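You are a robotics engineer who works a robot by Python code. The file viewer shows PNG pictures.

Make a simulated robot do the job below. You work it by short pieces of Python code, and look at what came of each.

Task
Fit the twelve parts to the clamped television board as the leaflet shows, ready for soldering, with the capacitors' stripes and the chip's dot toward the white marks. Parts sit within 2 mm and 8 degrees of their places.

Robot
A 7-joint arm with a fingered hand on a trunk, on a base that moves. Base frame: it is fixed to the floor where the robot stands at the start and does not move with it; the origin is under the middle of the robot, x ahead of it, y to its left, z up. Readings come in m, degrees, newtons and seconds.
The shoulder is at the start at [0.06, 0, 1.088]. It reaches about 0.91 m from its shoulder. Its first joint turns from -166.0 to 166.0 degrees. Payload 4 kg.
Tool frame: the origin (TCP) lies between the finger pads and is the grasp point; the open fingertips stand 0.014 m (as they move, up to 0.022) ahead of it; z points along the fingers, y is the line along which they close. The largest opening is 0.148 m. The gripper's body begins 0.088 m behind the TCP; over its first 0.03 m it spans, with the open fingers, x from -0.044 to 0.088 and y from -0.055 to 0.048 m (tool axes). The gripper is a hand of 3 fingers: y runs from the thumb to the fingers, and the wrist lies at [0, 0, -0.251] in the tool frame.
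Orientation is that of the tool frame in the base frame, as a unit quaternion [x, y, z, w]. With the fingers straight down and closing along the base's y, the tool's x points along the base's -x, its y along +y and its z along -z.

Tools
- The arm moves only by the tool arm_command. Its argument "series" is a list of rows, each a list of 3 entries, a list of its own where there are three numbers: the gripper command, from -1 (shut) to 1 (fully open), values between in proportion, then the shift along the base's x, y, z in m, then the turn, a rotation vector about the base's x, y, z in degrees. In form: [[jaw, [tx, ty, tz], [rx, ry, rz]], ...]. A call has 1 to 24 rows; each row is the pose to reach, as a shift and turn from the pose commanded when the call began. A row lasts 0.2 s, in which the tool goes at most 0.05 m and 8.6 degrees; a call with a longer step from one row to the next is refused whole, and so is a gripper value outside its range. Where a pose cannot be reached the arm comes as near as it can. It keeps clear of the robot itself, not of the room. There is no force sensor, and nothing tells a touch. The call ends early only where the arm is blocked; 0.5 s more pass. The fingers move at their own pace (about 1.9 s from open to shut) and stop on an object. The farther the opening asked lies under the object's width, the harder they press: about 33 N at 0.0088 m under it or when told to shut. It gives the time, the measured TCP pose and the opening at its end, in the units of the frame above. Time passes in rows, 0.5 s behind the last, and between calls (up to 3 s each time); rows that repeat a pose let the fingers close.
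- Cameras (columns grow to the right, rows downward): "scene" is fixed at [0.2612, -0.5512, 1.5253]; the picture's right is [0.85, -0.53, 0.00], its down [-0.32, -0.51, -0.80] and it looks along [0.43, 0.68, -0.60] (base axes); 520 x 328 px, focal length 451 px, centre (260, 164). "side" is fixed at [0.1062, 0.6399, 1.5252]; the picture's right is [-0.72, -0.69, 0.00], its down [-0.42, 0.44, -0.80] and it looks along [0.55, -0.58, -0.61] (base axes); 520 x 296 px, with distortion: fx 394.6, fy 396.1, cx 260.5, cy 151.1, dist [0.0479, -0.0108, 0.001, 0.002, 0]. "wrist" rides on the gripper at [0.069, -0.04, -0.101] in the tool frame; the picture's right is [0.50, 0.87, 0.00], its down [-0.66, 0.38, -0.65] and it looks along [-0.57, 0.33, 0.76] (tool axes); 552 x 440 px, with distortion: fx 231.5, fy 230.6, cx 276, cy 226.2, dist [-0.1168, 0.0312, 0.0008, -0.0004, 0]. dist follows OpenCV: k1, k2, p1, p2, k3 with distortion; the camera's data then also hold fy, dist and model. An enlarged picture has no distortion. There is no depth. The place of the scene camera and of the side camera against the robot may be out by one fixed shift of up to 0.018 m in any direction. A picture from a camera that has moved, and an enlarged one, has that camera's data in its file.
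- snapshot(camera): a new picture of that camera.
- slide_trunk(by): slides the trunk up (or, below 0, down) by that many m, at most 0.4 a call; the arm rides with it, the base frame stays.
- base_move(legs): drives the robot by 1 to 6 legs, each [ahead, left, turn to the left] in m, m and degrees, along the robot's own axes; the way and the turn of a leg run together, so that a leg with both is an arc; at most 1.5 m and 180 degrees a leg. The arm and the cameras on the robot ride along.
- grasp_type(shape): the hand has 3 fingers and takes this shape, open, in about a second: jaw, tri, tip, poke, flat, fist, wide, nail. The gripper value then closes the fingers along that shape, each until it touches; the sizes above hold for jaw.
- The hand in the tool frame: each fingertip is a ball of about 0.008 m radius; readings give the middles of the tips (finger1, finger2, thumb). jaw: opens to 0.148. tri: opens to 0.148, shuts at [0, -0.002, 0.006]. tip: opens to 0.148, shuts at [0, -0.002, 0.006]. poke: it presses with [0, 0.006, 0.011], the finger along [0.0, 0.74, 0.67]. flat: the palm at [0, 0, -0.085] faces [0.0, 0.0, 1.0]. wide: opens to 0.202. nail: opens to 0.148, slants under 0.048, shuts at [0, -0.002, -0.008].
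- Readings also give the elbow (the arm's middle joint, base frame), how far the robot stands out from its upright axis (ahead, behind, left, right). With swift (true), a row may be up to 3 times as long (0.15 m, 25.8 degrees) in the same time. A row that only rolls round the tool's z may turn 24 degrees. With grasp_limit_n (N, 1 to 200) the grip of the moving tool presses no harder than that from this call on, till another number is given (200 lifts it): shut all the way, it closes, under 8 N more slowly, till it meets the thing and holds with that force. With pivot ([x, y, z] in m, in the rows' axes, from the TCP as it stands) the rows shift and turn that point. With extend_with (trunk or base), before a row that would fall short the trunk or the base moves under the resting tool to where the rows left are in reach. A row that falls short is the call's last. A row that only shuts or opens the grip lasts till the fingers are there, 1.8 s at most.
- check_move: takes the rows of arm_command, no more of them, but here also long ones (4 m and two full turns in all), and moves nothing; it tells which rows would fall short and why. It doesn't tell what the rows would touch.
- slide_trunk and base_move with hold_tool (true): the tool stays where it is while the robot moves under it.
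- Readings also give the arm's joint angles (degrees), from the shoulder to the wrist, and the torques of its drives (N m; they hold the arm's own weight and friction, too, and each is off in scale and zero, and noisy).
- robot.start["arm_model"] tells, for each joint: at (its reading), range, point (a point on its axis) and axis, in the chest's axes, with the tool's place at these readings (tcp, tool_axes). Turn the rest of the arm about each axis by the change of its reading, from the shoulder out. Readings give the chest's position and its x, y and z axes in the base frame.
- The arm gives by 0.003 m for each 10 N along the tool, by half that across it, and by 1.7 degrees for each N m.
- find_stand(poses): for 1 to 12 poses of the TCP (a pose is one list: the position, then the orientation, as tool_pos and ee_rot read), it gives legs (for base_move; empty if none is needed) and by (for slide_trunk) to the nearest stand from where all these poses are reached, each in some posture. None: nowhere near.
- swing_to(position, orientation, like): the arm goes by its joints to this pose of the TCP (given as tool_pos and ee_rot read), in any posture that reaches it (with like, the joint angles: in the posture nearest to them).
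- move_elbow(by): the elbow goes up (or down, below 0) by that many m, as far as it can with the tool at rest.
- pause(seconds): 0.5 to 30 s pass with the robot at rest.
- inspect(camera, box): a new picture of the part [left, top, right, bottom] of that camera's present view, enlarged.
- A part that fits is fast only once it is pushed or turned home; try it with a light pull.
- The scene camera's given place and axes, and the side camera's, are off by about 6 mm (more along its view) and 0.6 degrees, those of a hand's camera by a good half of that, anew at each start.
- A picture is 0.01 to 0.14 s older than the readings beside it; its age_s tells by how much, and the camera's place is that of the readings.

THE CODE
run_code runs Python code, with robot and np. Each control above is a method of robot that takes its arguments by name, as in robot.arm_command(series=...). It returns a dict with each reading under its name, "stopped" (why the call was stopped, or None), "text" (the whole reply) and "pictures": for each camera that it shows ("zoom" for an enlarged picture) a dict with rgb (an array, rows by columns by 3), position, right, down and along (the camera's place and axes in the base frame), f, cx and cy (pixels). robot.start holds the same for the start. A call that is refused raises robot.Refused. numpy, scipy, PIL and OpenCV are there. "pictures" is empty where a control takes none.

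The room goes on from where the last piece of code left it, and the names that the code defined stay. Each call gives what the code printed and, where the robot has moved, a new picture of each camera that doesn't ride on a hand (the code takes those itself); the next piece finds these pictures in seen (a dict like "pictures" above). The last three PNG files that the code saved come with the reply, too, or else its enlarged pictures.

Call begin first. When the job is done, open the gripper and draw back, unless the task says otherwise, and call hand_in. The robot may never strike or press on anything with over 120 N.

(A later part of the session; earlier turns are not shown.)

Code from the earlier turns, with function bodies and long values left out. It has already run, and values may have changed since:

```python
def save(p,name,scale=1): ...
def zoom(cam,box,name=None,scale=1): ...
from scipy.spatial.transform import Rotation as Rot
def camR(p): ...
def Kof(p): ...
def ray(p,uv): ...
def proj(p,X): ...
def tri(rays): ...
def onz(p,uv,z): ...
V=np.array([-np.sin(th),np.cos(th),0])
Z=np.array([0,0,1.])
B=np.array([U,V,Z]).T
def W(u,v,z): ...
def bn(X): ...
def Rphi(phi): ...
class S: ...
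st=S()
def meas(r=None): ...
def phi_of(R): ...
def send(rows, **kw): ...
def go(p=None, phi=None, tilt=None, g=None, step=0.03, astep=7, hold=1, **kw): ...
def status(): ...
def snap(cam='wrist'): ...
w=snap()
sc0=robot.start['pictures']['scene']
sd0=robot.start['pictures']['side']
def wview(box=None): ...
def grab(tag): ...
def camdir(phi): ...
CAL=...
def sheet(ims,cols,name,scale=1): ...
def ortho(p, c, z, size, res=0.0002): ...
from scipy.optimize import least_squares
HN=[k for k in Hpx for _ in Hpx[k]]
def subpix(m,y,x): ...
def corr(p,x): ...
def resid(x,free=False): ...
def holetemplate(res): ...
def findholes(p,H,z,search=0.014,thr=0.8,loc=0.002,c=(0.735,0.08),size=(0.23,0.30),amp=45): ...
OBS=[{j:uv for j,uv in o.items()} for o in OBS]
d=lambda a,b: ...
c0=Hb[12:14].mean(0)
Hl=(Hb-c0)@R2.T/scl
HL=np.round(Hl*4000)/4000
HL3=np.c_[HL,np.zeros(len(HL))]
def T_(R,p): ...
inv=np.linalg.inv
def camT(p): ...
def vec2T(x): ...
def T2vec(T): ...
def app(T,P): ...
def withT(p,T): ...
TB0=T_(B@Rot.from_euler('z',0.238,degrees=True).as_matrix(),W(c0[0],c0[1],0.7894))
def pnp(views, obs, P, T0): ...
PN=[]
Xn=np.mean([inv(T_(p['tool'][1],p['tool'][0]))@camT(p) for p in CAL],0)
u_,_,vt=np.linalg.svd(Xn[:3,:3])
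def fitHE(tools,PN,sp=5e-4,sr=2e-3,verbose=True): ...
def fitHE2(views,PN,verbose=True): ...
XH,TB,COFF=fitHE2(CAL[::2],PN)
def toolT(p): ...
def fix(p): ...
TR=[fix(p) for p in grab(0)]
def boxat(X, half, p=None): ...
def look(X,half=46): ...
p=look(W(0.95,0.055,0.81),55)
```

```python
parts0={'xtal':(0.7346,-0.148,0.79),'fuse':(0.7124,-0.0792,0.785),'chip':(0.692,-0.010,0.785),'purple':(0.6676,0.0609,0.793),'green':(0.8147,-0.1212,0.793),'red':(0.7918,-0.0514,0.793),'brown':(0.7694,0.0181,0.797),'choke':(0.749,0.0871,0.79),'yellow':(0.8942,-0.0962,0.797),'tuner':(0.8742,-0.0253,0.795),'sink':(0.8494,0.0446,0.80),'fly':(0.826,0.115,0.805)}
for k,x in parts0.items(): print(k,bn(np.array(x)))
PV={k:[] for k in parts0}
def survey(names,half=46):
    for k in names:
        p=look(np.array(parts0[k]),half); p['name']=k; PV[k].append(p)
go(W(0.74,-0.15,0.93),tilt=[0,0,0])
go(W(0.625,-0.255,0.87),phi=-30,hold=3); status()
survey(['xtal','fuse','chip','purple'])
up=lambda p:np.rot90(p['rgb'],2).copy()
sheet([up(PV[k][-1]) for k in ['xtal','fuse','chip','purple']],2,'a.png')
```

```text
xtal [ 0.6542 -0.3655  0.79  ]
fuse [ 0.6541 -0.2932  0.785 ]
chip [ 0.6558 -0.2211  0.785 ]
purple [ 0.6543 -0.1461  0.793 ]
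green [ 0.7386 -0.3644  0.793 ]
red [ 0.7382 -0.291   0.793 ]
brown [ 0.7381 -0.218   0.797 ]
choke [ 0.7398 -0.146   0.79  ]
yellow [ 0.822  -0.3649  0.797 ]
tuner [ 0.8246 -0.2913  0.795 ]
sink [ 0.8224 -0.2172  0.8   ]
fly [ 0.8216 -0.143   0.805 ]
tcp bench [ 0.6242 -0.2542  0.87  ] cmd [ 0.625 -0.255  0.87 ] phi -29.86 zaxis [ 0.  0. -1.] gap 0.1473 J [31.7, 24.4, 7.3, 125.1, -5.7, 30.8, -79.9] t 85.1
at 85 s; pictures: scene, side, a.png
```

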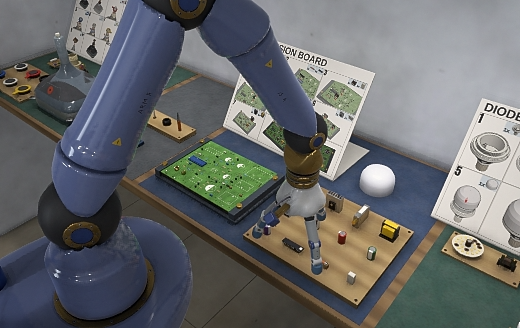

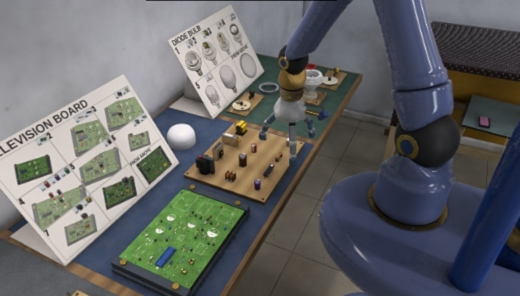

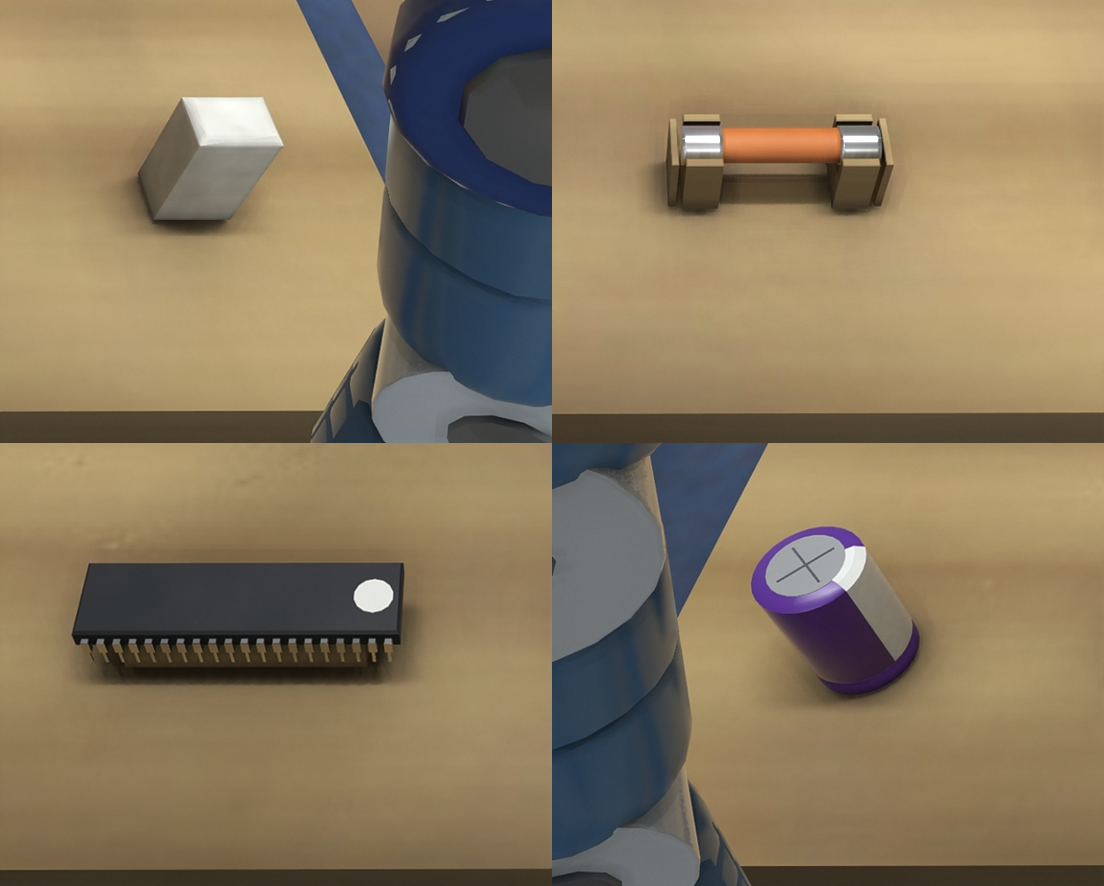

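```python
def visible(X):
    pt,Rt=meas(); q=withT(w,T_(Rt,pt)@XH); uv=proj(q,X)[0]
    return 175<uv[0]<385 and 30<uv[1]<275
def survey_all():
    names=[k for k in parts0 if visible(np.array(parts0[k]))]
    for k in names: survey([k],60 if k in('fly',) else 46)
    print(names)
for (u,v,z,phi) in [(0.70,-0.33,0.87,-30),(0.70,-0.18,0.875,-30),(0.78,-0.18,0.88,-30),(0.78,-0.33,0.87,-30),
                    (0.78,-0.30,0.87,-120),(0.78,-0.15,0.88,-120),(0.68,-0.13,0.875,-120),(0.68,-0.28,0.87,-120),
                    (0.70,-0.33,0.87,-210),(0.70,-0.18,0.875,-210),(0.82,-0.18,0.885,-210),(0.82,-0.33,0.88,-210)]:
    go(W(u,v,z),phi=phi,hold=3); status(); survey_all()
print({k:len(v) for k,v in PV.items()})
sheet([up(p) for p in PV['fuse']],3,'a.png',0.7)
sheet([up(p) for p in PV['chip']],3,'b.png',0.7)
```

```text
tcp bench [ 0.6997 -0.3294  0.868 ] cmd [ 0.7  -0.33  0.87] phi -29.86 zaxis [ 0.  0. -1.] gap 0.1473 J [35.1, 36.6, 7.0, 102.2, -6.2, 41.6, -84.6] t 86.6
['xtal', 'fuse', 'green', 'red', 'yellow', 'tuner', 'sink']
tcp bench [ 0.6983 -0.1782  0.8735] cmd [ 0.7   -0.18   0.875] phi -29.86 zaxis [-0.0008 -0.0018 -1.    ] gap 0.1473 J [16.6, 29.2, 6.3, 114.7, -5.2, 36.3, -66.6] t 88.5
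['chip', 'purple', 'brown', 'choke', 'tuner', 'sink', 'fly']
tcp bench [ 0.7782 -0.1801  0.8788] cmd [ 0.78 -0.18  0.88] phi -29.86 zaxis [-0.0008 -0.0018 -1.    ] gap 0.1473 J [14.5, 38.5, 6.4, 95.9, -5.5, 45.9, -65.3] t 89.8
['brown', 'choke', 'sink', 'fly']
tcp bench [ 0.7776 -0.3288  0.8698] cmd [ 0.78 -0.33  0.87] phi -29.86 zaxis [ 0.  0. -1.] gap 0.1473 J [29.6, 45.8, 6.3, 83.6, -5.7, 51.0, -81.4] t 91.7
['green', 'red', 'yellow', 'tuner']
tcp bench [ 0.7803 -0.3005  0.8705] cmd [ 0.78 -0.3   0.87] phi -119.82 zaxis [ 0.0033 -0.003  -1.    ] gap 0.1473 J [13.0, 44.8, -14.4, 86.9, 13.2, 49.7, -1.7] t 95.0
['green', 'red', 'brown', 'yellow', 'tuner', 'sink']
tcp bench [ 0.7778 -0.1483  0.8802] cmd [ 0.78 -0.15  0.88] phi -119.82 zaxis [ 0.0014 -0.0037 -1.    ] gap 0.1473 J [-5.5, 38.6, -15.8, 97.0, 13.4, 46.0, 13.8] t 96.9
['fuse', 'red', 'brown', 'choke', 'tuner', 'sink', 'fly']
tcp bench [ 0.6784 -0.1284  0.8749] cmd [ 0.68  -0.13   0.875] phi -119.82 zaxis [ 0.0033 -0.003  -1.    ] gap 0.1473 J [-9.0, 26.7, -16.0, 120.7, 12.6, 34.0, 14.3] t 98.4
['fuse', 'chip', 'purple', 'red', 'brown', 'choke']
tcp bench [ 0.6782 -0.2796  0.8682] cmd [ 0.68 -0.28  0.87] phi -119.82 zaxis [ 0.0033 -0.003  -1.    ] gap 0.1473 J [12.4, 32.0, -15.7, 112.3, 13.7, 37.2, -6.7] t 100.3
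['xtal', 'fuse', 'chip', 'green', 'red', 'brown']
tcp bench [ 0.6989 -0.3292  0.8696] cmd [ 0.7  -0.33  0.87] phi 149.80 zaxis [-0.001   0.0026 -1.    ] gap 0.1473 J [2.7, 41.7, -36.4, 102.5, 32.9, 46.9, 65.0] t 103.7
['xtal', 'fuse', 'green', 'red']
tcp bench [ 0.6985 -0.1795  0.8739] cmd [ 0.7   -0.18   0.875] phi 149.80 zaxis [-0.001   0.0026 -1.    ] gap 0.1473 J [-19.7, 35.0, -38.6, 114.8, 32.9, 41.4, 81.1] t 105.6
['chip', 'purple', 'brown', 'choke']
tcp bench [ 0.8195 -0.1809  0.886 ] cmd [ 0.82  -0.18   0.885] phi 149.80 zaxis [-0.001   0.0026 -1.    ] gap 0.1473 J [-14.3, 49.2, -36.8, 84.6, 32.8, 57.2, 89.4] t 107.3
['fuse', 'chip', 'purple', 'red', 'brown', 'choke', 'sink', 'fly']
tcp bench [ 0.818  -0.3313  0.8785] cmd [ 0.82 -0.33  0.88] phi 149.80 zaxis [-0.001   0.0026 -1.    ] gap 0.1473 J [4.7, 55.9, -35.3, 71.3, 32.8, 62.6, 77.5] t 109.4
['xtal', 'fuse', 'chip', 'green', 'red', 'yellow', 'tuner']
{'xtal': 5, 'fuse': 8, 'chip': 7, 'purple': 5, 'green': 6, 'red': 9, 'brown': 8, 'choke': 6, 'yellow': 4, 'tuner': 6, 'sink': 6, 'fly': 4}
at 109 s; pictures: scene, side, a.png, b.png
```

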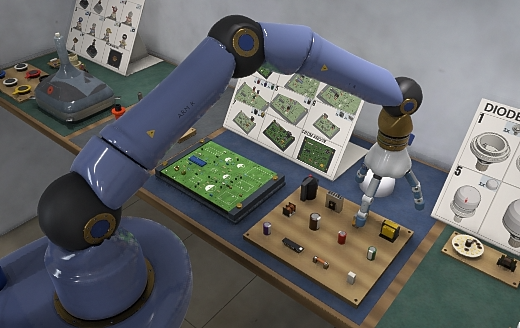

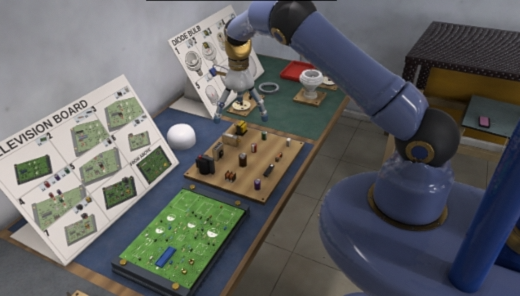

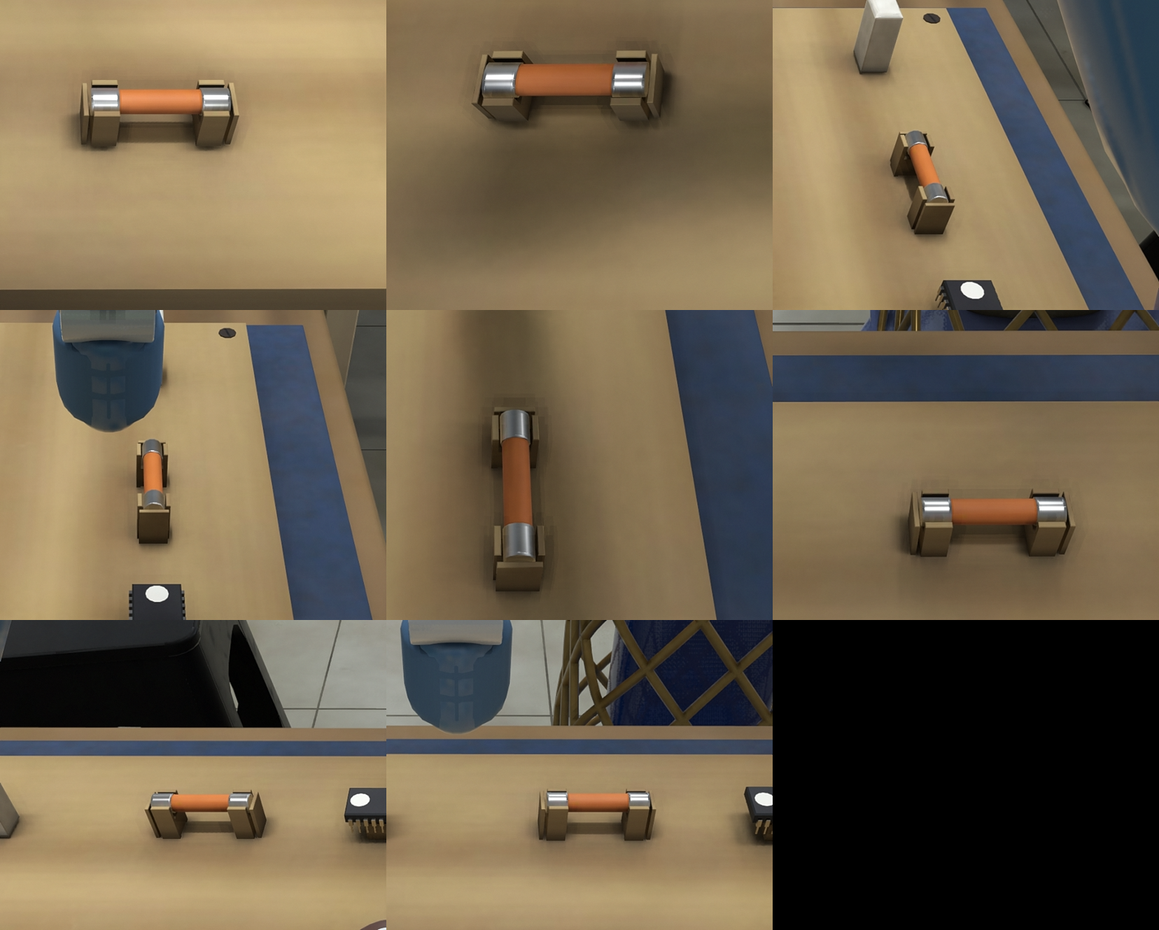

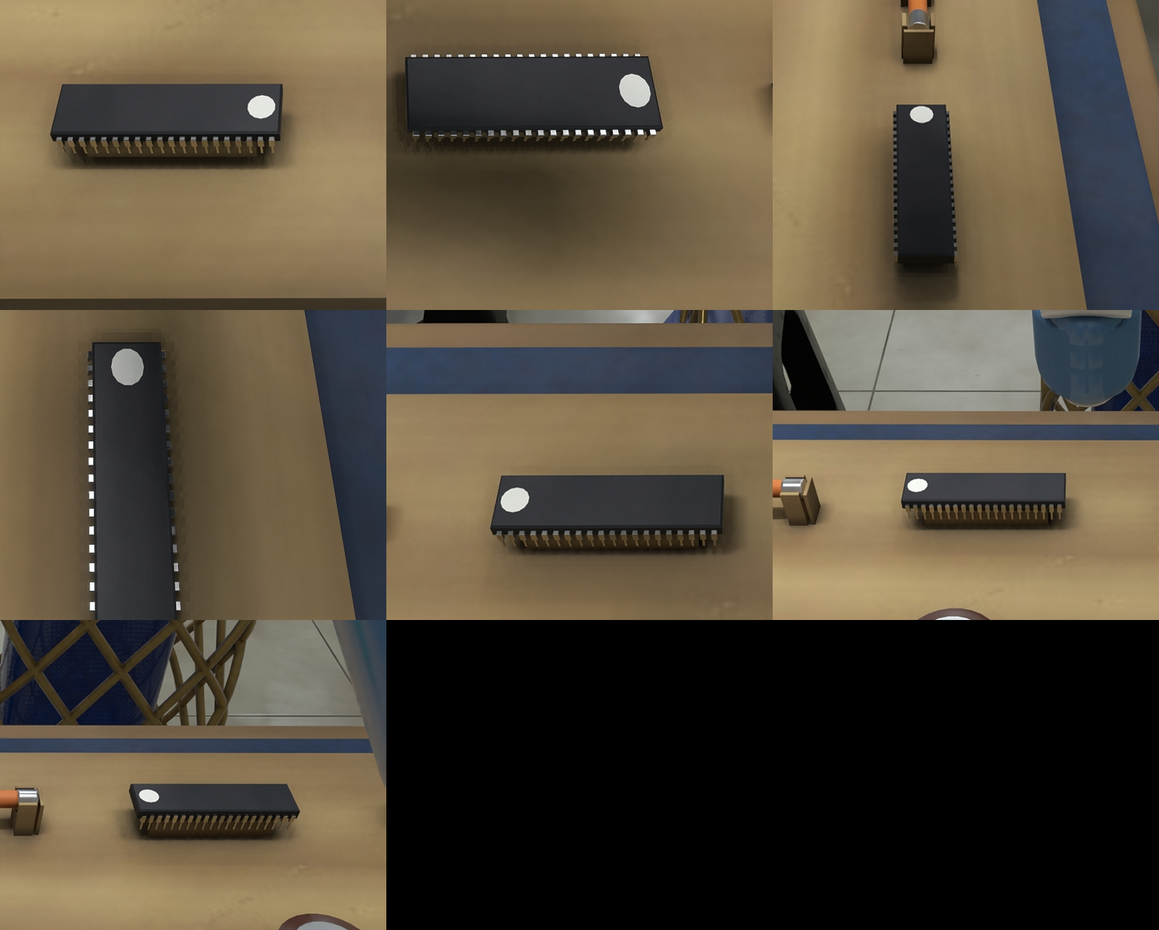

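```python
sheet([up(p) for p in PV['fly']+PV['yellow']],4,'a.png',0.62)
sheet([up(p) for p in PV['sink']+PV['tuner']],4,'b.png',0.62)
sheet([up(p) for p in PV['choke']+PV['xtal']],4,'c.png',0.62)
```

```text
at 109 s; pictures: a.png, b.png, c.png
```

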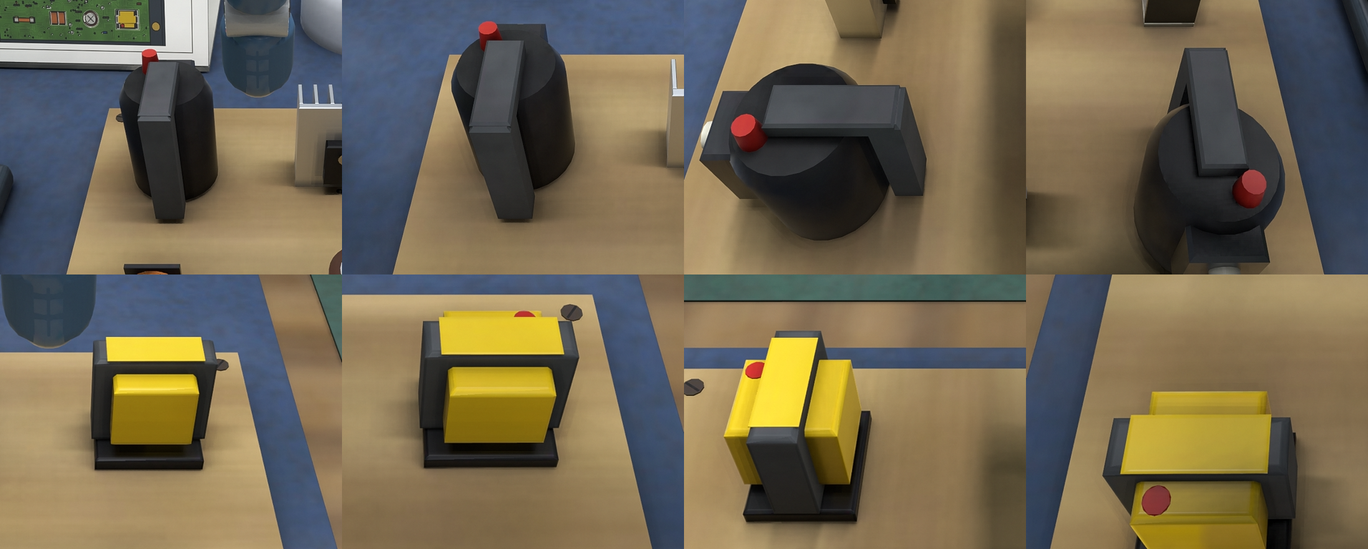

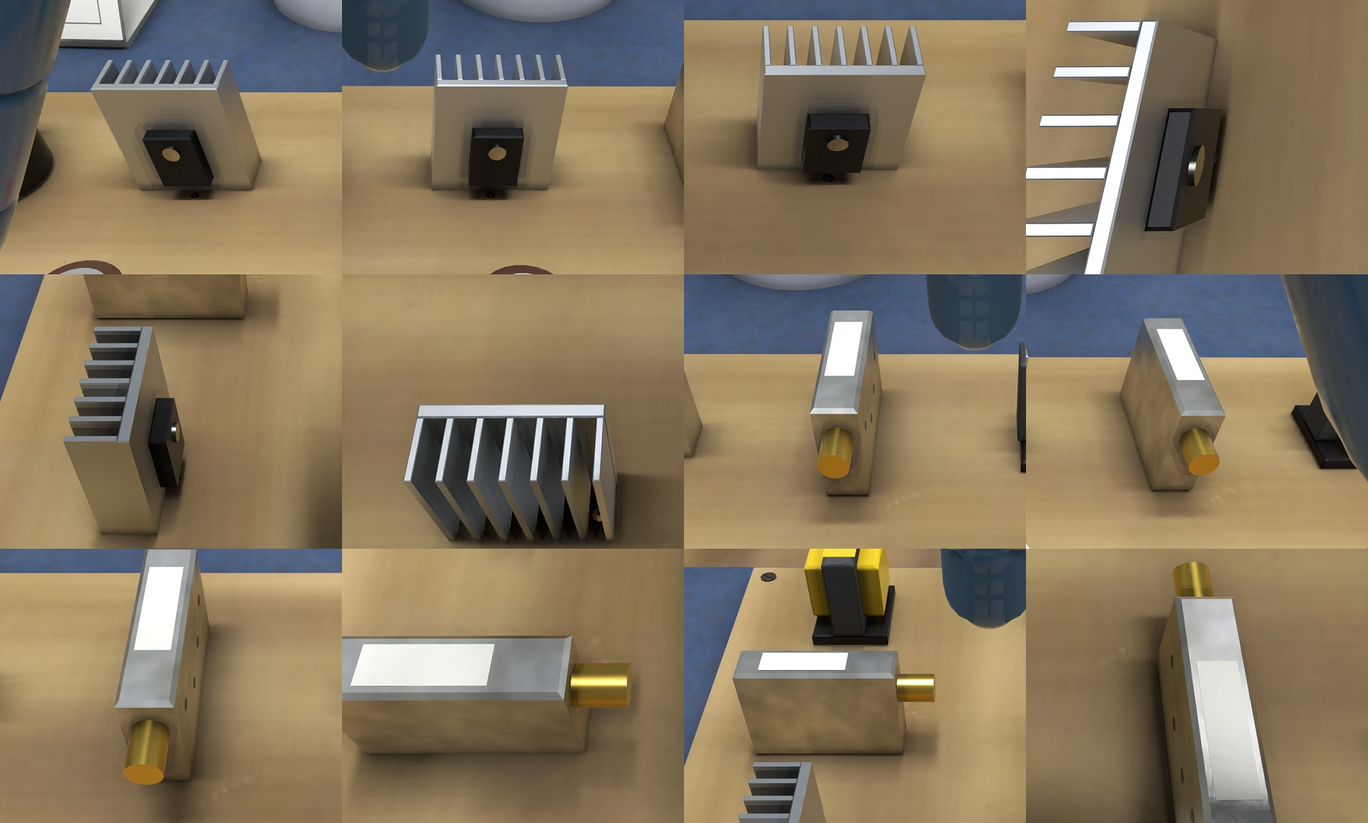

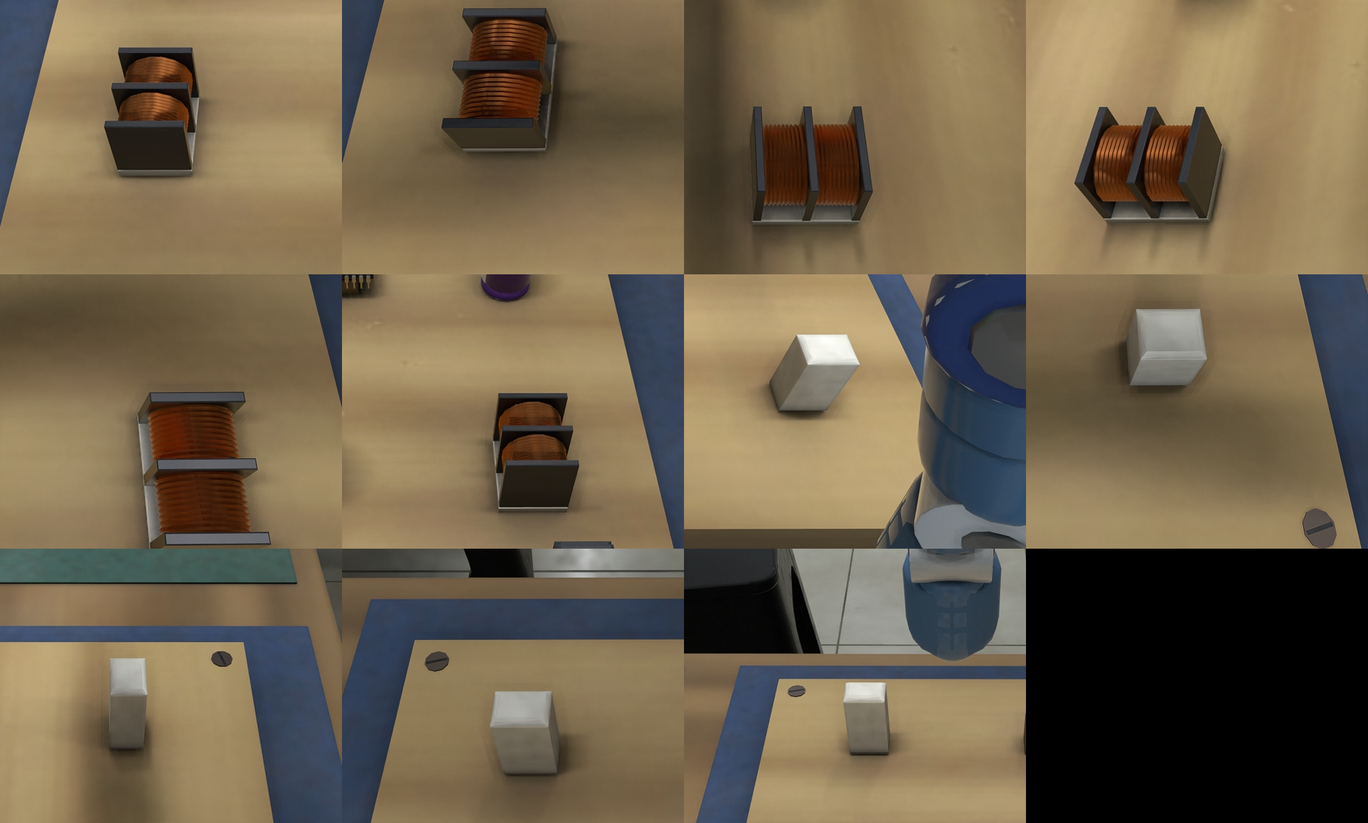

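```python
def sp(views,cols,scale,xy,rot=True):
    h=max(p['rgb'].shape[0] for p in views); w_=max(p['rgb'].shape[1] for p in views)
    x,y=xy[0]/scale,xy[1]/scale; c,r_=int(x//w_),int(y//h); p=views[r_*cols+c]; x-=c*w_; y-=r_*h
    if rot: x=p['rgb'].shape[1]-1-x; y=p['rgb'].shape[0]-1-y
    return p,(x,y)
def stri(views,cols,scale,pts,label='',rot=True):
    X,e=tri([ray(*sp(views,cols,scale,q,rot)) for q in pts]); print(label,(bn(X)*1000).round(1),(np.array(e)*1000).round(2)); return bn(X)
v=PV['chip']
stri(v,3,.7,[(62,85),(722,527),(898,254)],'chip +u+v');stri(v,3,.7,[(283,85),(491,527),(897,105)],'+u-v');stri(v,3,.7,[(281,133),(501,476),(945,105)],'-u-v');stri(v,3,.7,[(51,133),(724,475),(954,254)],'-u+v')
stri(v,3,.7,[(261,106),(634,90),(921,114),(127,366),(514,499),(917,485),(149,796)],'dot')
v=PV['fuse']
stri(v,3,.7,[(161,101),(565,80),(926,166),(152,470),(516,481),(994,512),(200,802),(598,802)],'fuse centre')
stri(v,3,.7,[(105,101),(500,80),(935,193),(154,498),(520,540),(1051,511),(240,801),(638,801)],'fuse +v cap')
stri(v,3,.7,[(216,100),(629,79),(918,139),(151,447),(514,424),(936,512),(162,802),(557,802)],'fuse -v cap')
v=PV['choke']+PV['xtal']
stri(v,4,.62,[(105,122),(442,119),(872,190),(1188,184),(243,392),(567,393)],'choke top -u+v')
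stri(v,4,.62,[(189,122),(540,119),(861,107),(1205,107),(149,392),(499,393)],'choke top -u-v')
stri(v,4,.62,[(119,48),(463,9),(756,190),(1075,184),(579,466)],'choke top +u+v')
stri(v,4,.62,[(118,176),(462,151),(860,224),(1209,222)],'choke base -u+v')
stri(v,4,.62,[(828,350),(1168,333),(128,676),(522,708),(866,690)],'xtal top centre')
stri(v,4,.62,[(806,365),(1137,359),(147,695),(551,691),(885,682)],'xtal -u+v')
stri(v,4,.62,[(797,335),(1137,309),(110,695),(554,725),(887,698)],'xtal +u+v')
stri(v,4,.62,[(847,335),(1200,309),(110,658),(490,725),(844,698)],'xtal +u-v')
stri(v,4,.62,[(779,410),(1129,385),(144,748)],'xtal foot -u+v')
stri(v,4,.62,[(1319,527),(221,659),(436,661),(796,691)],'screw')
v=PV['fly']+PV['yellow']
stri(v,4,.62,[(149,52),(487,28),(744,126),(1251,182)],'fly tip')
stri(v,4,.62,[(138,119),(470,129),(898,124),(1226,48)],'fly core -u+v')
stri(v,4,.62,[(173,119),(511,129),(903,87),(1185,48)],'fly core -u-v')
stri(v,4,.62,[(146,61),(485,41),(764,124),(1246,165)],'fly core +u+v')
stri(v,4,.62,[(156,221),(499,220),(924,194)],'fly core foot -u+v')
stri(v,4,.62,[(524,317),(756,370),(1156,500)],'yellow dot')
stri(v,4,.62,[(107,361),(439,354),(803,427),(1271,415)],'yellow top -u+v')
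stri(v,4,.62,[(205,361),(564,354),(816,338),(1130,415)],'yellow top -u-v')
stri(v,4,.62,[(108,337),(441,318),(750,427),(1268,473)],'yellow top +u+v')
stri(v,4,.62,[(95,468),(424,466),(856,521)],'yellow base -u+v')
v=PV['sink']+PV['tuner']
stri(v,4,.62,[(91,89),(436,85),(764,73),(127,442),(605,405)],'sink top -u+v')
stri(v,4,.62,[(219,89),(567,85),(925,73),(1158,21),(154,327),(419,405)],'sink top -u-v')
stri(v,4,.62,[(107,60),(438,55),(764,26),(64,441),(602,481)],'sink top +u+v')
stri(v,4,.62,[(140,190),(432,189),(757,168),(156,533)],'sink foot -u+v')
stri(v,4,.62,[(811,413),(1182,415),(115,707),(568,699),(894,678),(1232,598)],'tuner top -u+v')
stri(v,4,.62,[(858,413),(1224,415),(176,707),(572,637),(898,651),(1176,598)],'tuner top -u-v')
stri(v,4,.62,[(831,311),(1145,319),(733,678)],'tuner top +u+v')
stri(v,4,.62,[(827,494),(1151,490),(583,752),(903,753)],'tuner foot -u+v')
```

```text
chip +u+v [ 673.9 -187.7  785.9] [0.5  0.5  0.61]
+u-v [ 673.8 -239.4  785.6] [0.22 0.22 0.31]
-u-v [ 660.5 -239.6  785.6] [0.15 0.21 0.25]
-u+v [ 660.5 -187.7  786. ] [0.25 0.52 0.54]
dot [ 667.2 -234.9  786.7] [0.4  0.88 0.26 0.44 0.28 0.42 0.91]
fuse centre [ 667.1 -287.4  786. ] [0.63 1.9  0.37 1.97 0.65 0.84 0.54 1.4 ]
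fuse +v cap [ 667.  -274.6  786. ] [0.52 1.78 0.92 1.46 0.88 0.83 0.48 1.05]
fuse -v cap [ 667.1 -300.2  786. ] [0.44 1.76 0.5  1.38 1.06 0.83 0.64 1.37]
choke top -u+v [ 739.7 -129.9  797.6] [1.   1.26 0.2  1.44 0.1  0.22]
choke top -u-v [ 739.7 -150.2  797.2] [1.85 1.12 0.63 1.15 0.5  0.89]
choke top +u+v [ 765.  -129.9  796.9] [0.76 0.84 0.68 0.41 0.26]
choke base -u+v [ 738.9 -129.7  774.2] [0.78 0.96 0.2  0.09]
xtal top centre [ 666.6 -360.6  798.5] [0.19 0.85 0.94 0.74 0.68]
xtal -u+v [ 661.7 -353.8  798.1] [0.62 1.08 0.87 0.78 0.19]
xtal +u+v [ 671.5 -353.3  798.8] [0.24 1.09 0.99 0.83 0.93]
xtal +u-v [ 671.5 -367.7  798.6] [0.37 0.83 0.83 0.71 0.77]
xtal foot -u+v [ 661.3 -353.7  775.7] [0.45 0.71 0.73]
screw [ 634.9 -392.1  773.6] [0.79 0.81 0.33 0.55]
fly tip [ 845.7 -133.9  831.3] [0.77 0.96 0.44 0.6 ]
fly core -u+v [ 807.  -134.3  829.1] [0.75 0.76 0.55 0.41]
fly core -u-v [ 807.2 -146.   828.6] [1.51 0.83 0.48 0.4 ]
fly core +u+v [ 840.9 -133.9  830.5] [0.16 1.06 0.39 0.85]
fly core foot -u+v [ 806.2 -134.2  775.8] [0.62 0.81 0.42]
yellow dot [ 846.2 -369.   806. ] [0.36 0.37 0.69]
yellow top -u+v [ 829.8 -345.9  810.8] [0.42 0.18 1.05 0.95]
yellow top -u-v [ 830.3 -376.1  810.7] [0.28 0.66 0.3  0.54]
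yellow top +u+v [ 842.2 -346.4  810.6] [0.58 0.89 0.5  1.27]
yellow base -u+v [ 821.2 -343.4  774. ] [0.35 0.42 0.1 ]
sink top -u+v [ 828.9 -193.3  817.1] [1.04 0.91 0.59 0.2  0.16]
sink top -u-v [ 828.6 -233.2  817. ] [0.47 0.96 0.93 0.68 0.19 0.42]
sink top +u+v [ 844.3 -193.7  817.3] [1.29 1.73 0.49 0.08 0.78]
sink foot -u+v [ 828.5 -193.5  774.3] [1.55 1.07 0.87 0.89]
tuner top -u+v [ 810.4 -280.7  807.9] [0.59 0.96 0.8  1.39 0.75 0.92]
tuner top -u-v [ 810.6 -294.2  807.9] [0.46 0.73 1.36 0.72 0.46 1.21]
tuner top +u+v [ 862.  -280.5  808.6] [0.76 1.04 0.54]
tuner foot -u+v [ 810.6 -280.4  774.6] [0.72 0.31 0.21 0.62]
at 109 s; pictures: none, as the robot has not moved
```

```python
go(W(0.70,-0.30,0.95),phi=-120); go(W(0.62,-0.36,1.02),phi=-30,hold=2); status()
def fbox(cam,X,half):
    p=sc0 if cam=='scene' else sd0
    uv=proj(p,X-FSH)[0]; hh=half*p['rgb'].shape[0]/520
    return [round(uv[0]-half),round(uv[1]-hh),round(uv[0]+half),round(uv[1]+hh)]
FSH=W(0.0125,0.002,-0.005)
def fz(cam,X,half=43): return robot.inspect(camera=cam,box=fbox(cam,X,half))['pictures']['zoom']
ims=[];ims2=[]
for shape in ['jaw','nail']:
    robot.grasp_type(shape=shape); st.g=1
    for g in [-0.8,-1]:
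        go(g=g,hold=6); r=robot.pause(seconds=1); print(shape,g,r['finger_gap'],np.array(r['fingertips']).ravel())
        ims.append(up(wview([216,165,336,261]))); ims2.append(fz('scene',st.p+Z*0.02,55))
sheet(ims,2,'a.png'); sheet(ims2,2,'b.png')
```

```text
tcp bench [ 0.6199 -0.3595  1.0208] cmd [ 0.62 -0.36  1.02] phi -29.86 zaxis [ 0.0008  0.0018 -1.    ] gap 0.1473 J [31.9, 15.3, -7.9, 105.4, 2.5, 59.5, -100.6] t 115.5
jaw -0.8 0.0141 [ 0.013   0.0071  0.0057 -0.0126  0.0068  0.0063 -0.0002 -0.015   0.0064]
jaw -1 0.0001 [ 0.0045  0.0036  0.0056 -0.0049  0.0037  0.0063 -0.0004 -0.0042  0.0046]
nail -0.8 0.0138 [ 0.0123  0.0077 -0.0079 -0.0129  0.0075 -0.0078 -0.0002 -0.0148 -0.0085]
nail -1 0.0001 [ 0.0048  0.0039 -0.0086 -0.005   0.0042 -0.0089 -0.0002 -0.0053 -0.0094]
at 133 s; pictures: scene, side, a.png, b.png
```

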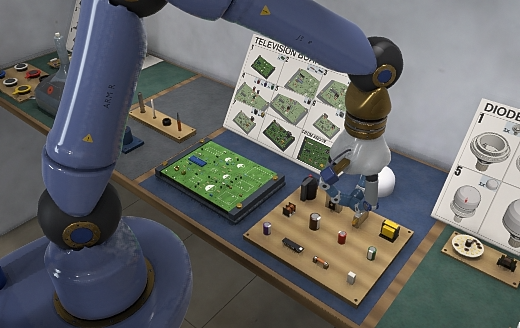

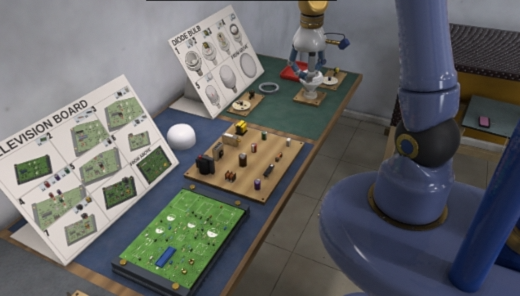

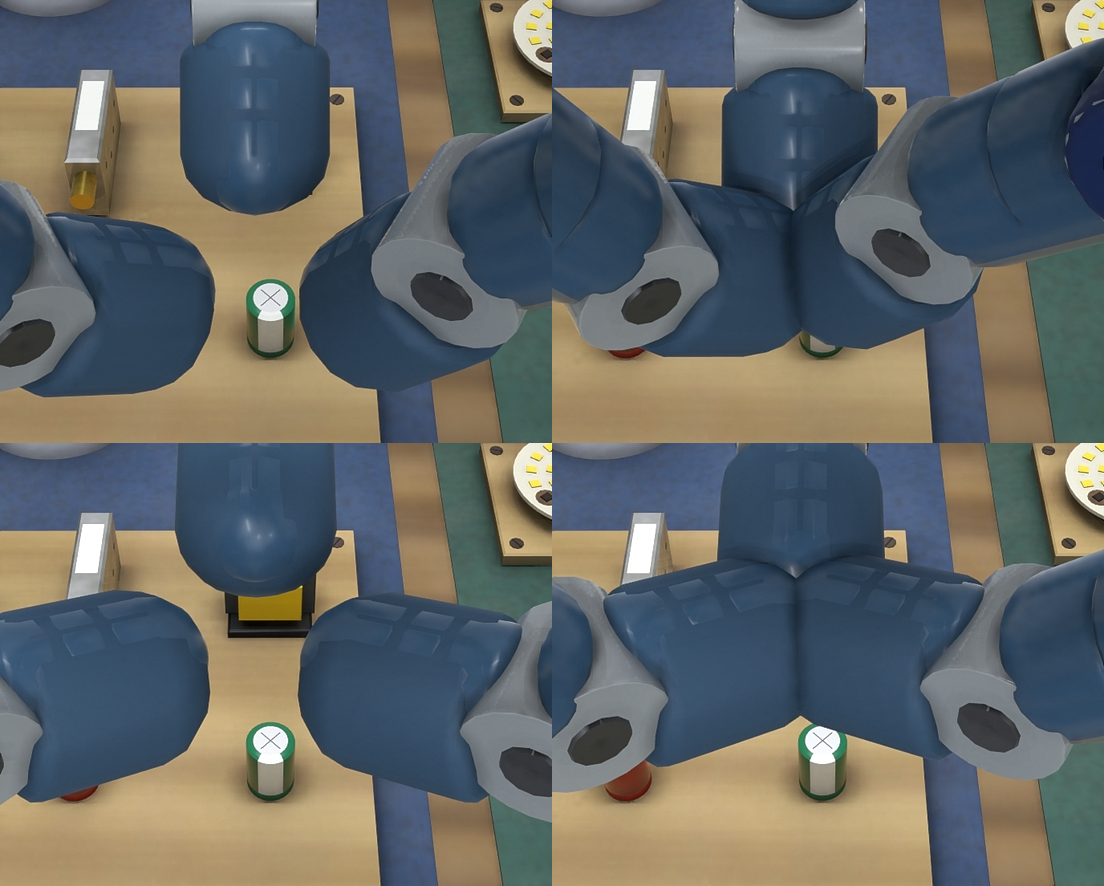

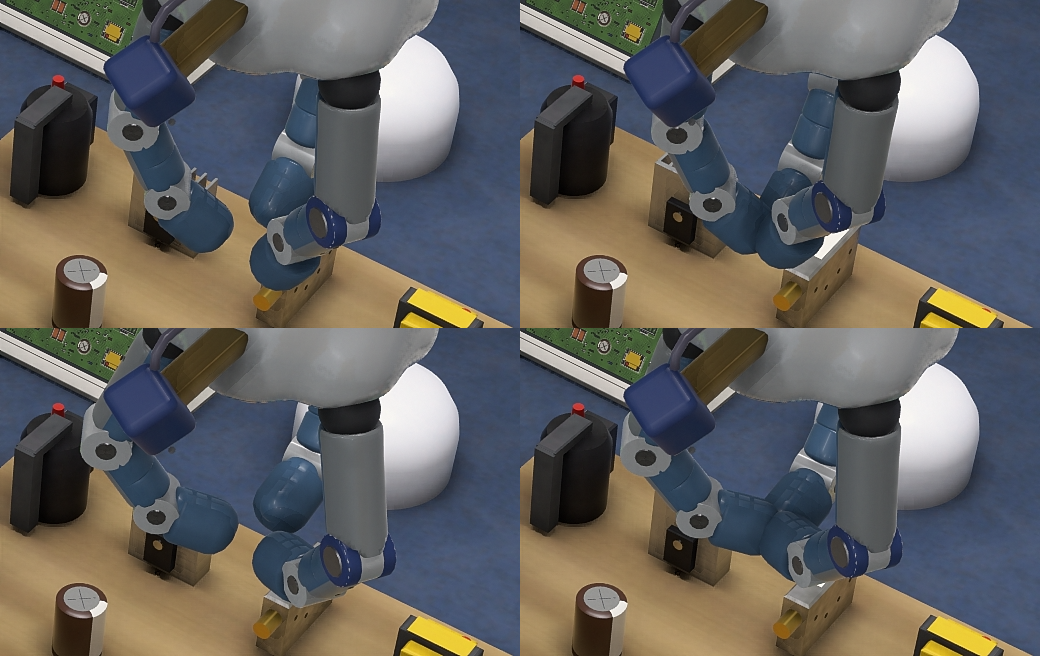

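```python
robot.grasp_type(shape='jaw'); st.g=1
FU=W(0.667,-0.2874,0.786)
FV=[]
go(W(0.64,-0.2874,0.90),phi=-30)
go(W(0.645,-0.2874,0.84),phi=-30,hold=3); FV.append(look(FU-Z*0.004))
go(W(0.645,-0.2874,0.86),phi=-30,tilt=-V*25); go(W(0.64,-0.2874,0.83),hold=3); FV.append(look(FU-Z*0.004)); status()
go(W(0.645,-0.2874,0.88),phi=-30,tilt=[0,0,0]); go(W(0.667,-0.27,0.88),phi=-120); go(W(0.667,-0.27,0.845),hold=3); FV.append(look(FU-Z*0.004))
go(W(0.667,-0.27,0.90))
def BL(x,y,z=0): return app(TB,np.array([x,y,z])*1e-3)
CL=BL(-60,108,8); CV=[]
go(CL+W(0,0.02,0.10),phi=-120); go(CL+W(0,0.02,0.045),hold=3); CV.append(look(CL)); CV.append(fix(wview([148,110,404,314])));status()
go(CL+W(-0.02,0,0.07),phi=-30); go(CL+W(-0.02,0,0.045),hold=3); CV.append(look(CL)); CV.append(fix(wview([148,110,404,314])))
go(CL+W(-0.02,0,0.06),tilt=-V*25); go(CL+W(-0.025,0,0.035),hold=3); CV.append(look(CL)); CV.append(fix(wview([148,110,404,314])))
go(CL+W(-0.02,0,0.07),tilt=[0,0,0])
sheet([up(p) for p in FV+CV[::2]],3,'a.png')
```

```text
tcp bench [ 0.6398 -0.2877  0.8289] cmd [ 0.64   -0.2874  0.83  ] phi -27.64 zaxis [ 0.4229  0.0004 -0.9062] gap 0.1475 J [68.3, 34.6, 33.3, 137.2, 14.2, -6.4, -117.0] t 140.2
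tcp bench [0.6852 0.1907 0.8419] cmd [0.6869 0.1898 0.8416] phi -120.14 zaxis [ 0.  0. -1.] gap 0.1475 J [-54.8, 44.8, -25.9, 97.8, 26.6, 43.5, 46.2] t 152.0
at 160 s; pictures: scene, side, a.png
```

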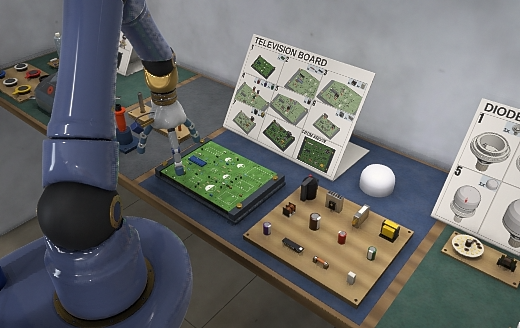

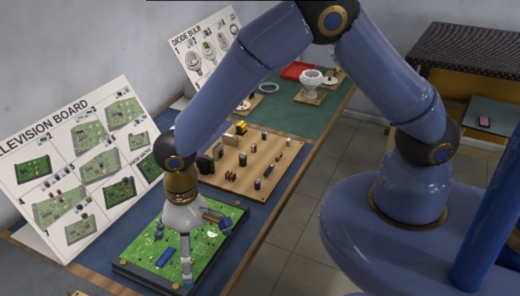

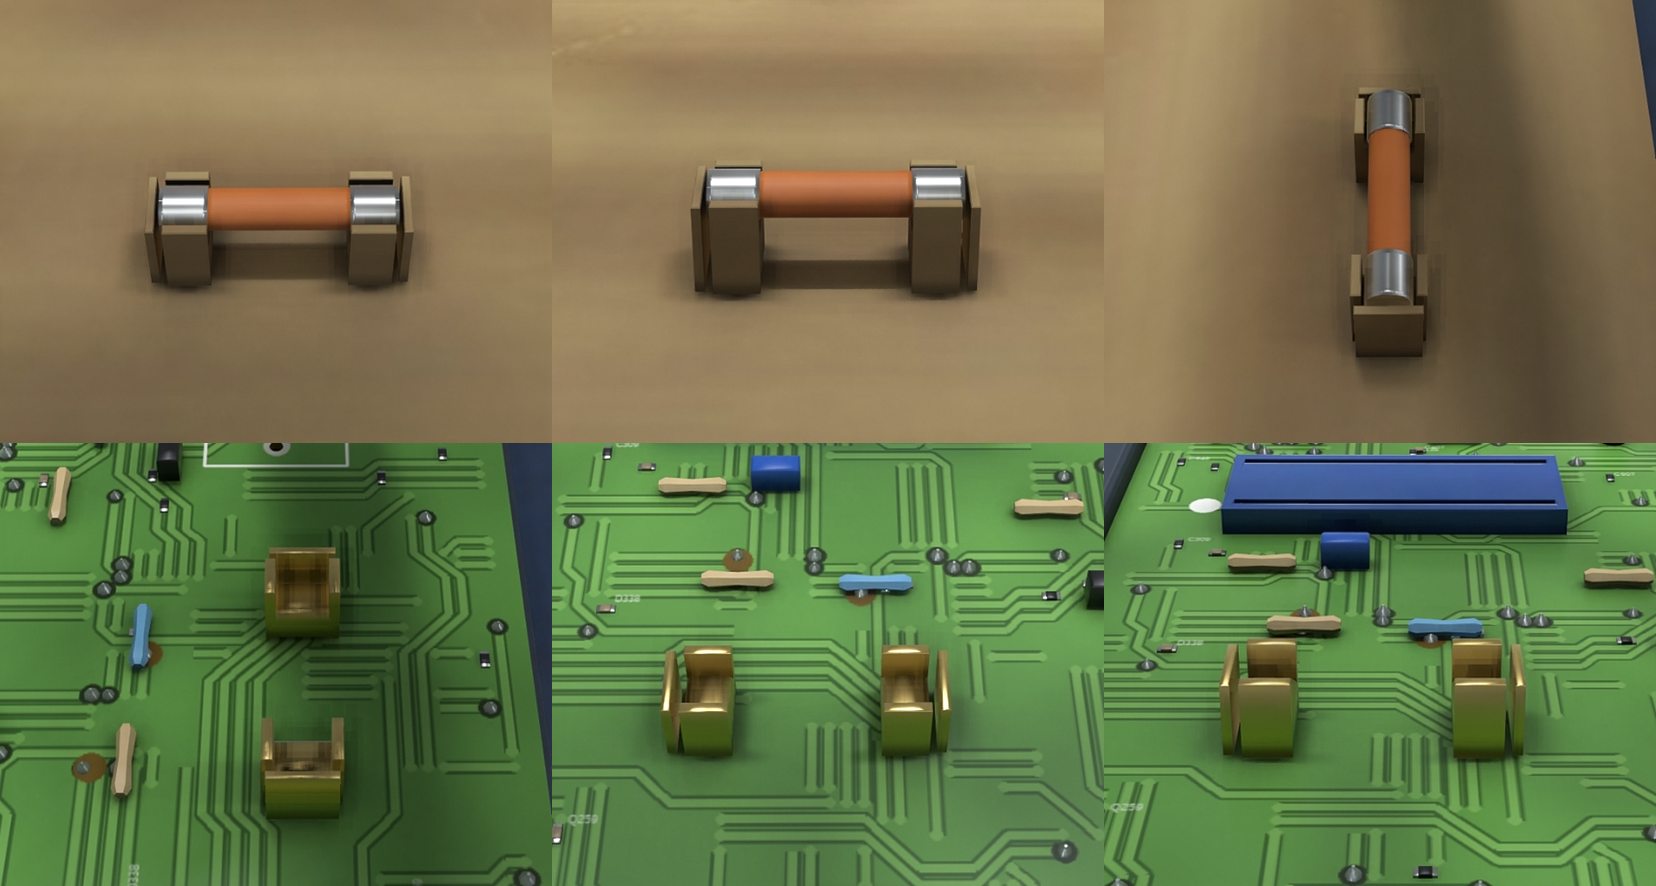

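```python
ZB=TB[2,3]
HW=app(TB,HL3); HWb=bn(HW)[:,:2]
def boardfix(views,excl=(),verbose=True):
    # returns the camera pose in the world (board frame TB taken as exact)
    obs=[findholes(p,HWb,ZB,search=0.003,loc=0.001) for p in views]
    obs=[{j:uv for j,uv in o.items() if HN[j] not in excl} for o in obs]
    T,e,n=pnp(views,obs,HW,camT(views[0]))
    vs=[withT(p,T) for p in views]
    obs=[findholes(p,HWb,ZB,search=0,loc=0.0006) for p in vs]
    obs=[{j:uv for j,uv in o.items() if HN[j] not in excl} for o in obs]
    T,e,n=pnp(vs,obs,HW,T)
    d=T@inv(XH); d0=camT(views[0])@inv(XH)
    if verbose: print('boardfix n',n,'err %.3f'%e,'tool shift mm',(bn(d[:3,3]-d0[:3,3])*1000).round(2),'rot',bn(Rot.from_matrix(d[:3,:3]@d0[:3,:3].T).as_rotvec(degrees=True)).round(2))
    return T
for i in (0,2,4):
    T=boardfix([CV[i+1]]); CV[i]=withT(CV[i],T); CV[i+1]=withT(CV[i+1],T)
v=FV+CV[::2]
def bl(Xb): return (app(inv(TB),B@Xb)*1000).round(2)
for lab,pts in [('clip+v nearwall top inner-end',[(343,719),(731,711),(1294,684)]),('clip+v farwall top inner-end',[(263,719),(731,647),(1297,641)]),('clip-v nearwall top inner-end',[(340,598),(881,711),(1454,684)]),('clip-v farwall',[(265,598),(882,647),(1453,641)]),('+v endwall near top',[(341,776),(663,714),(1220,685)]),('-v endwall near top',[(335,548),(951,714),(1526,685)]),('foot -v',[(337,637),(883,756),(1455,758)])]:
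    print(bl(stri(v,3,1,pts,lab)))
for lab,pts in [('cradle+v nearwall top inner-end',[(208,233),(758,207),(1426,255)]),('far',[(209,173),(762,161),(1351,255)]),('-v near',[(351,233),(913,207),(1425,136)]),('+v endwall near top',[(146,233),(692,208),(1423,313)]),('-v endwall',[(413,233),(981,208),(1421,88)]),('foot',[(210,285),(760,294)]),('fuse mid',[(279,209),(836,195),(1389,195)])]:
    stri(v,3,1,pts,lab)
sheet([ortho(CV[i],bn(BL(0,108))[:2],ZB+z,(0.03,0.07),0.0001) for z in (0.004,0.005,0.006) for i in (3,5)],2,'a.png')
```

```text
boardfix n 17 err 0.024 tool shift mm [-0.7   1.    1.04] rot [ 0.02 -0.03 -0.02]
boardfix n 13 err 0.025 tool shift mm [-0.27 -0.74 -0.15] rot [-0.02 -0.02  0.05]
boardfix n 11 err 0.034 tool shift mm [-0.25 -0.51  0.09] rot [ 0.14 -0.01  0.01]
clip+v nearwall top inner-end [678.2 181.1 798.9] [0.27 0.11 0.16]
[-68.73 119.3   10.27]
clip+v farwall top inner-end [687.8 181.4 798.9] [0.07 0.1  0.07]
[-59.08 119.6   10.22]
clip-v nearwall top inner-end [678.1 162.6 799. ] [0.21 0.05 0.22]
[-68.76 100.86  10.32]
clip-v farwall [688.  162.3 798.6] [0.17 0.03 0.14]
[-58.92 100.58   9.94]
+v endwall near top [678.2 189.3 798.8] [0.26 0.27 0.2 ]
[-68.66 127.56  10.13]
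-v endwall near top [678.4 154.1 798.5] [0.16 0.33 0.21]
[-68.51  92.29   9.89]
foot -v [678.1 162.1 788.7] [0.23 0.13 0.1 ]
[-68.78 100.32   0.1 ]
cradle+v nearwall top inner-end [ 661.5 -277.5  786.8] [0.72 0.57 0.96]
far [ 671.2 -277.4  786.8] [0.58 0.62 0.82]
-v near [ 661.4 -296.2  786.7] [0.77 0.68 1.08]
+v endwall near top [ 661.9 -269.4  786.4] [0.62 0.58 0.85]
-v endwall [ 661.7 -304.5  786.3] [0.67 0.69 0.88]
foot [ 663.2 -277.5  772.2] [0.37 0.37]
fuse mid [ 666.2 -287.   785.4] [0.69 0.55 0.59]
at 160 s; pictures: a.png
```

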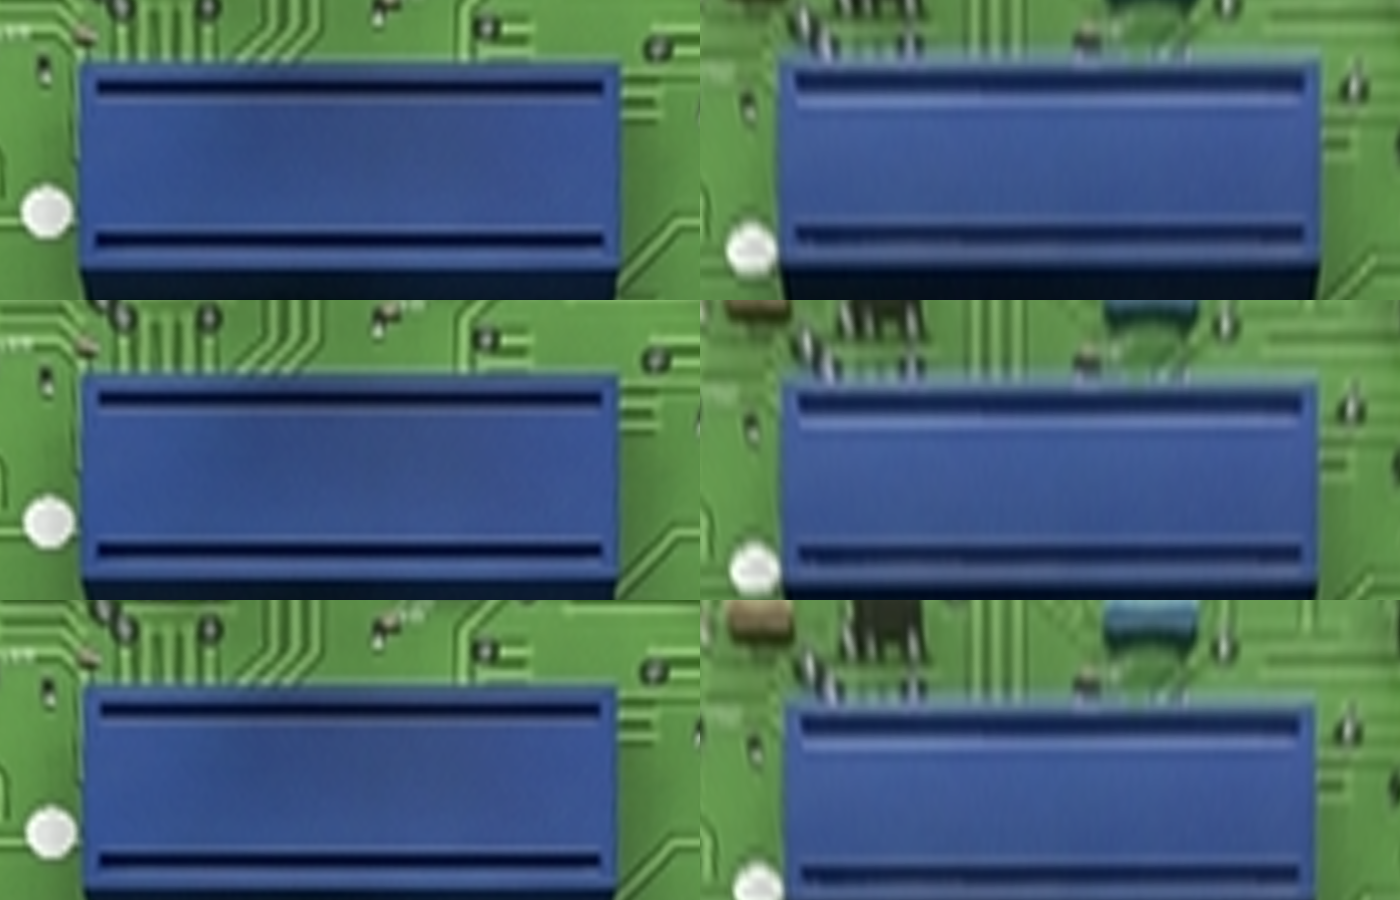

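```python
go(W(0.68,0.10,0.93),phi=-30); go(W(0.70,-0.33,0.93),hold=2); status()
FIXT={}
FCAL={}
for cam,p0 in (('scene',sc0),('side',sd0)):
    vs=[]
    for x in (-45,45):
        for y in (-45,30,105):
            p=dict(fz(cam,BL(x,y),43)); p['position']=p['position']+FSH; vs.append(p)
    obs=[findholes(p,HWb,ZB,search=0.012,loc=0.0015,thr=0.75,amp=25) for p in vs]
    print([len(o) for o in obs])
    T,e,n=pnp(vs,obs,HW,camT(vs[0])); print(cam,e,n,T[:3,3]-p0['position'],Rot.from_matrix(camR(p0).T@T[:3,:3]).as_rotvec(degrees=True))
    vs=[withT(p,T) for p in vs]
    obs=[findholes(p,HWb,ZB,search=0,loc=0.001,thr=0.75,amp=25) for p in vs]
    print([len(o) for o in obs])
    T,e,n=pnp(vs,obs,HW,T); print(cam,e,n,T[:3,3]-p0['position'],Rot.from_matrix(camR(p0).T@T[:3,:3]).as_rotvec(degrees=True))
    FIXT[cam]=T; FCAL[cam]=[withT(p,T) for p in vs]
sheet([FCAL['scene'][2],FCAL['side'][2],FCAL['scene'][1],FCAL['side'][1]],2,'a.png')
```

```text
tcp bench [ 0.6981 -0.3322  0.9291] cmd [ 0.7  -0.33  0.93] phi -29.97 zaxis [ 0.  0. -1.] gap 0.1475 J [20.5, 30.5, -12.4, 100.2, 8.0, 50.3, -96.0] t 164.8
[19, 19, 12, 20, 20, 12]
scene 0.04011333250360849 102 [ 0.0062  0.004  -0.    ] [0.1741 0.0952 0.3367]
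[19, 19, 12, 21, 21, 12]
scene 0.04136662878485353 104 [ 0.0062  0.004  -0.    ] [0.1744 0.0958 0.3363]
[15, 11, 3, 15, 14, 7]
side 0.07711894158944688 65 [ 0.0004  0.0112 -0.0052] [ 0.1143 -0.1961  0.0681]
[15, 11, 3, 15, 14, 7]
side 0.07633822115568023 65 [ 0.0004  0.0112 -0.0052] [ 0.1135 -0.196   0.0674]
at 165 s; pictures: scene, side, a.png
```

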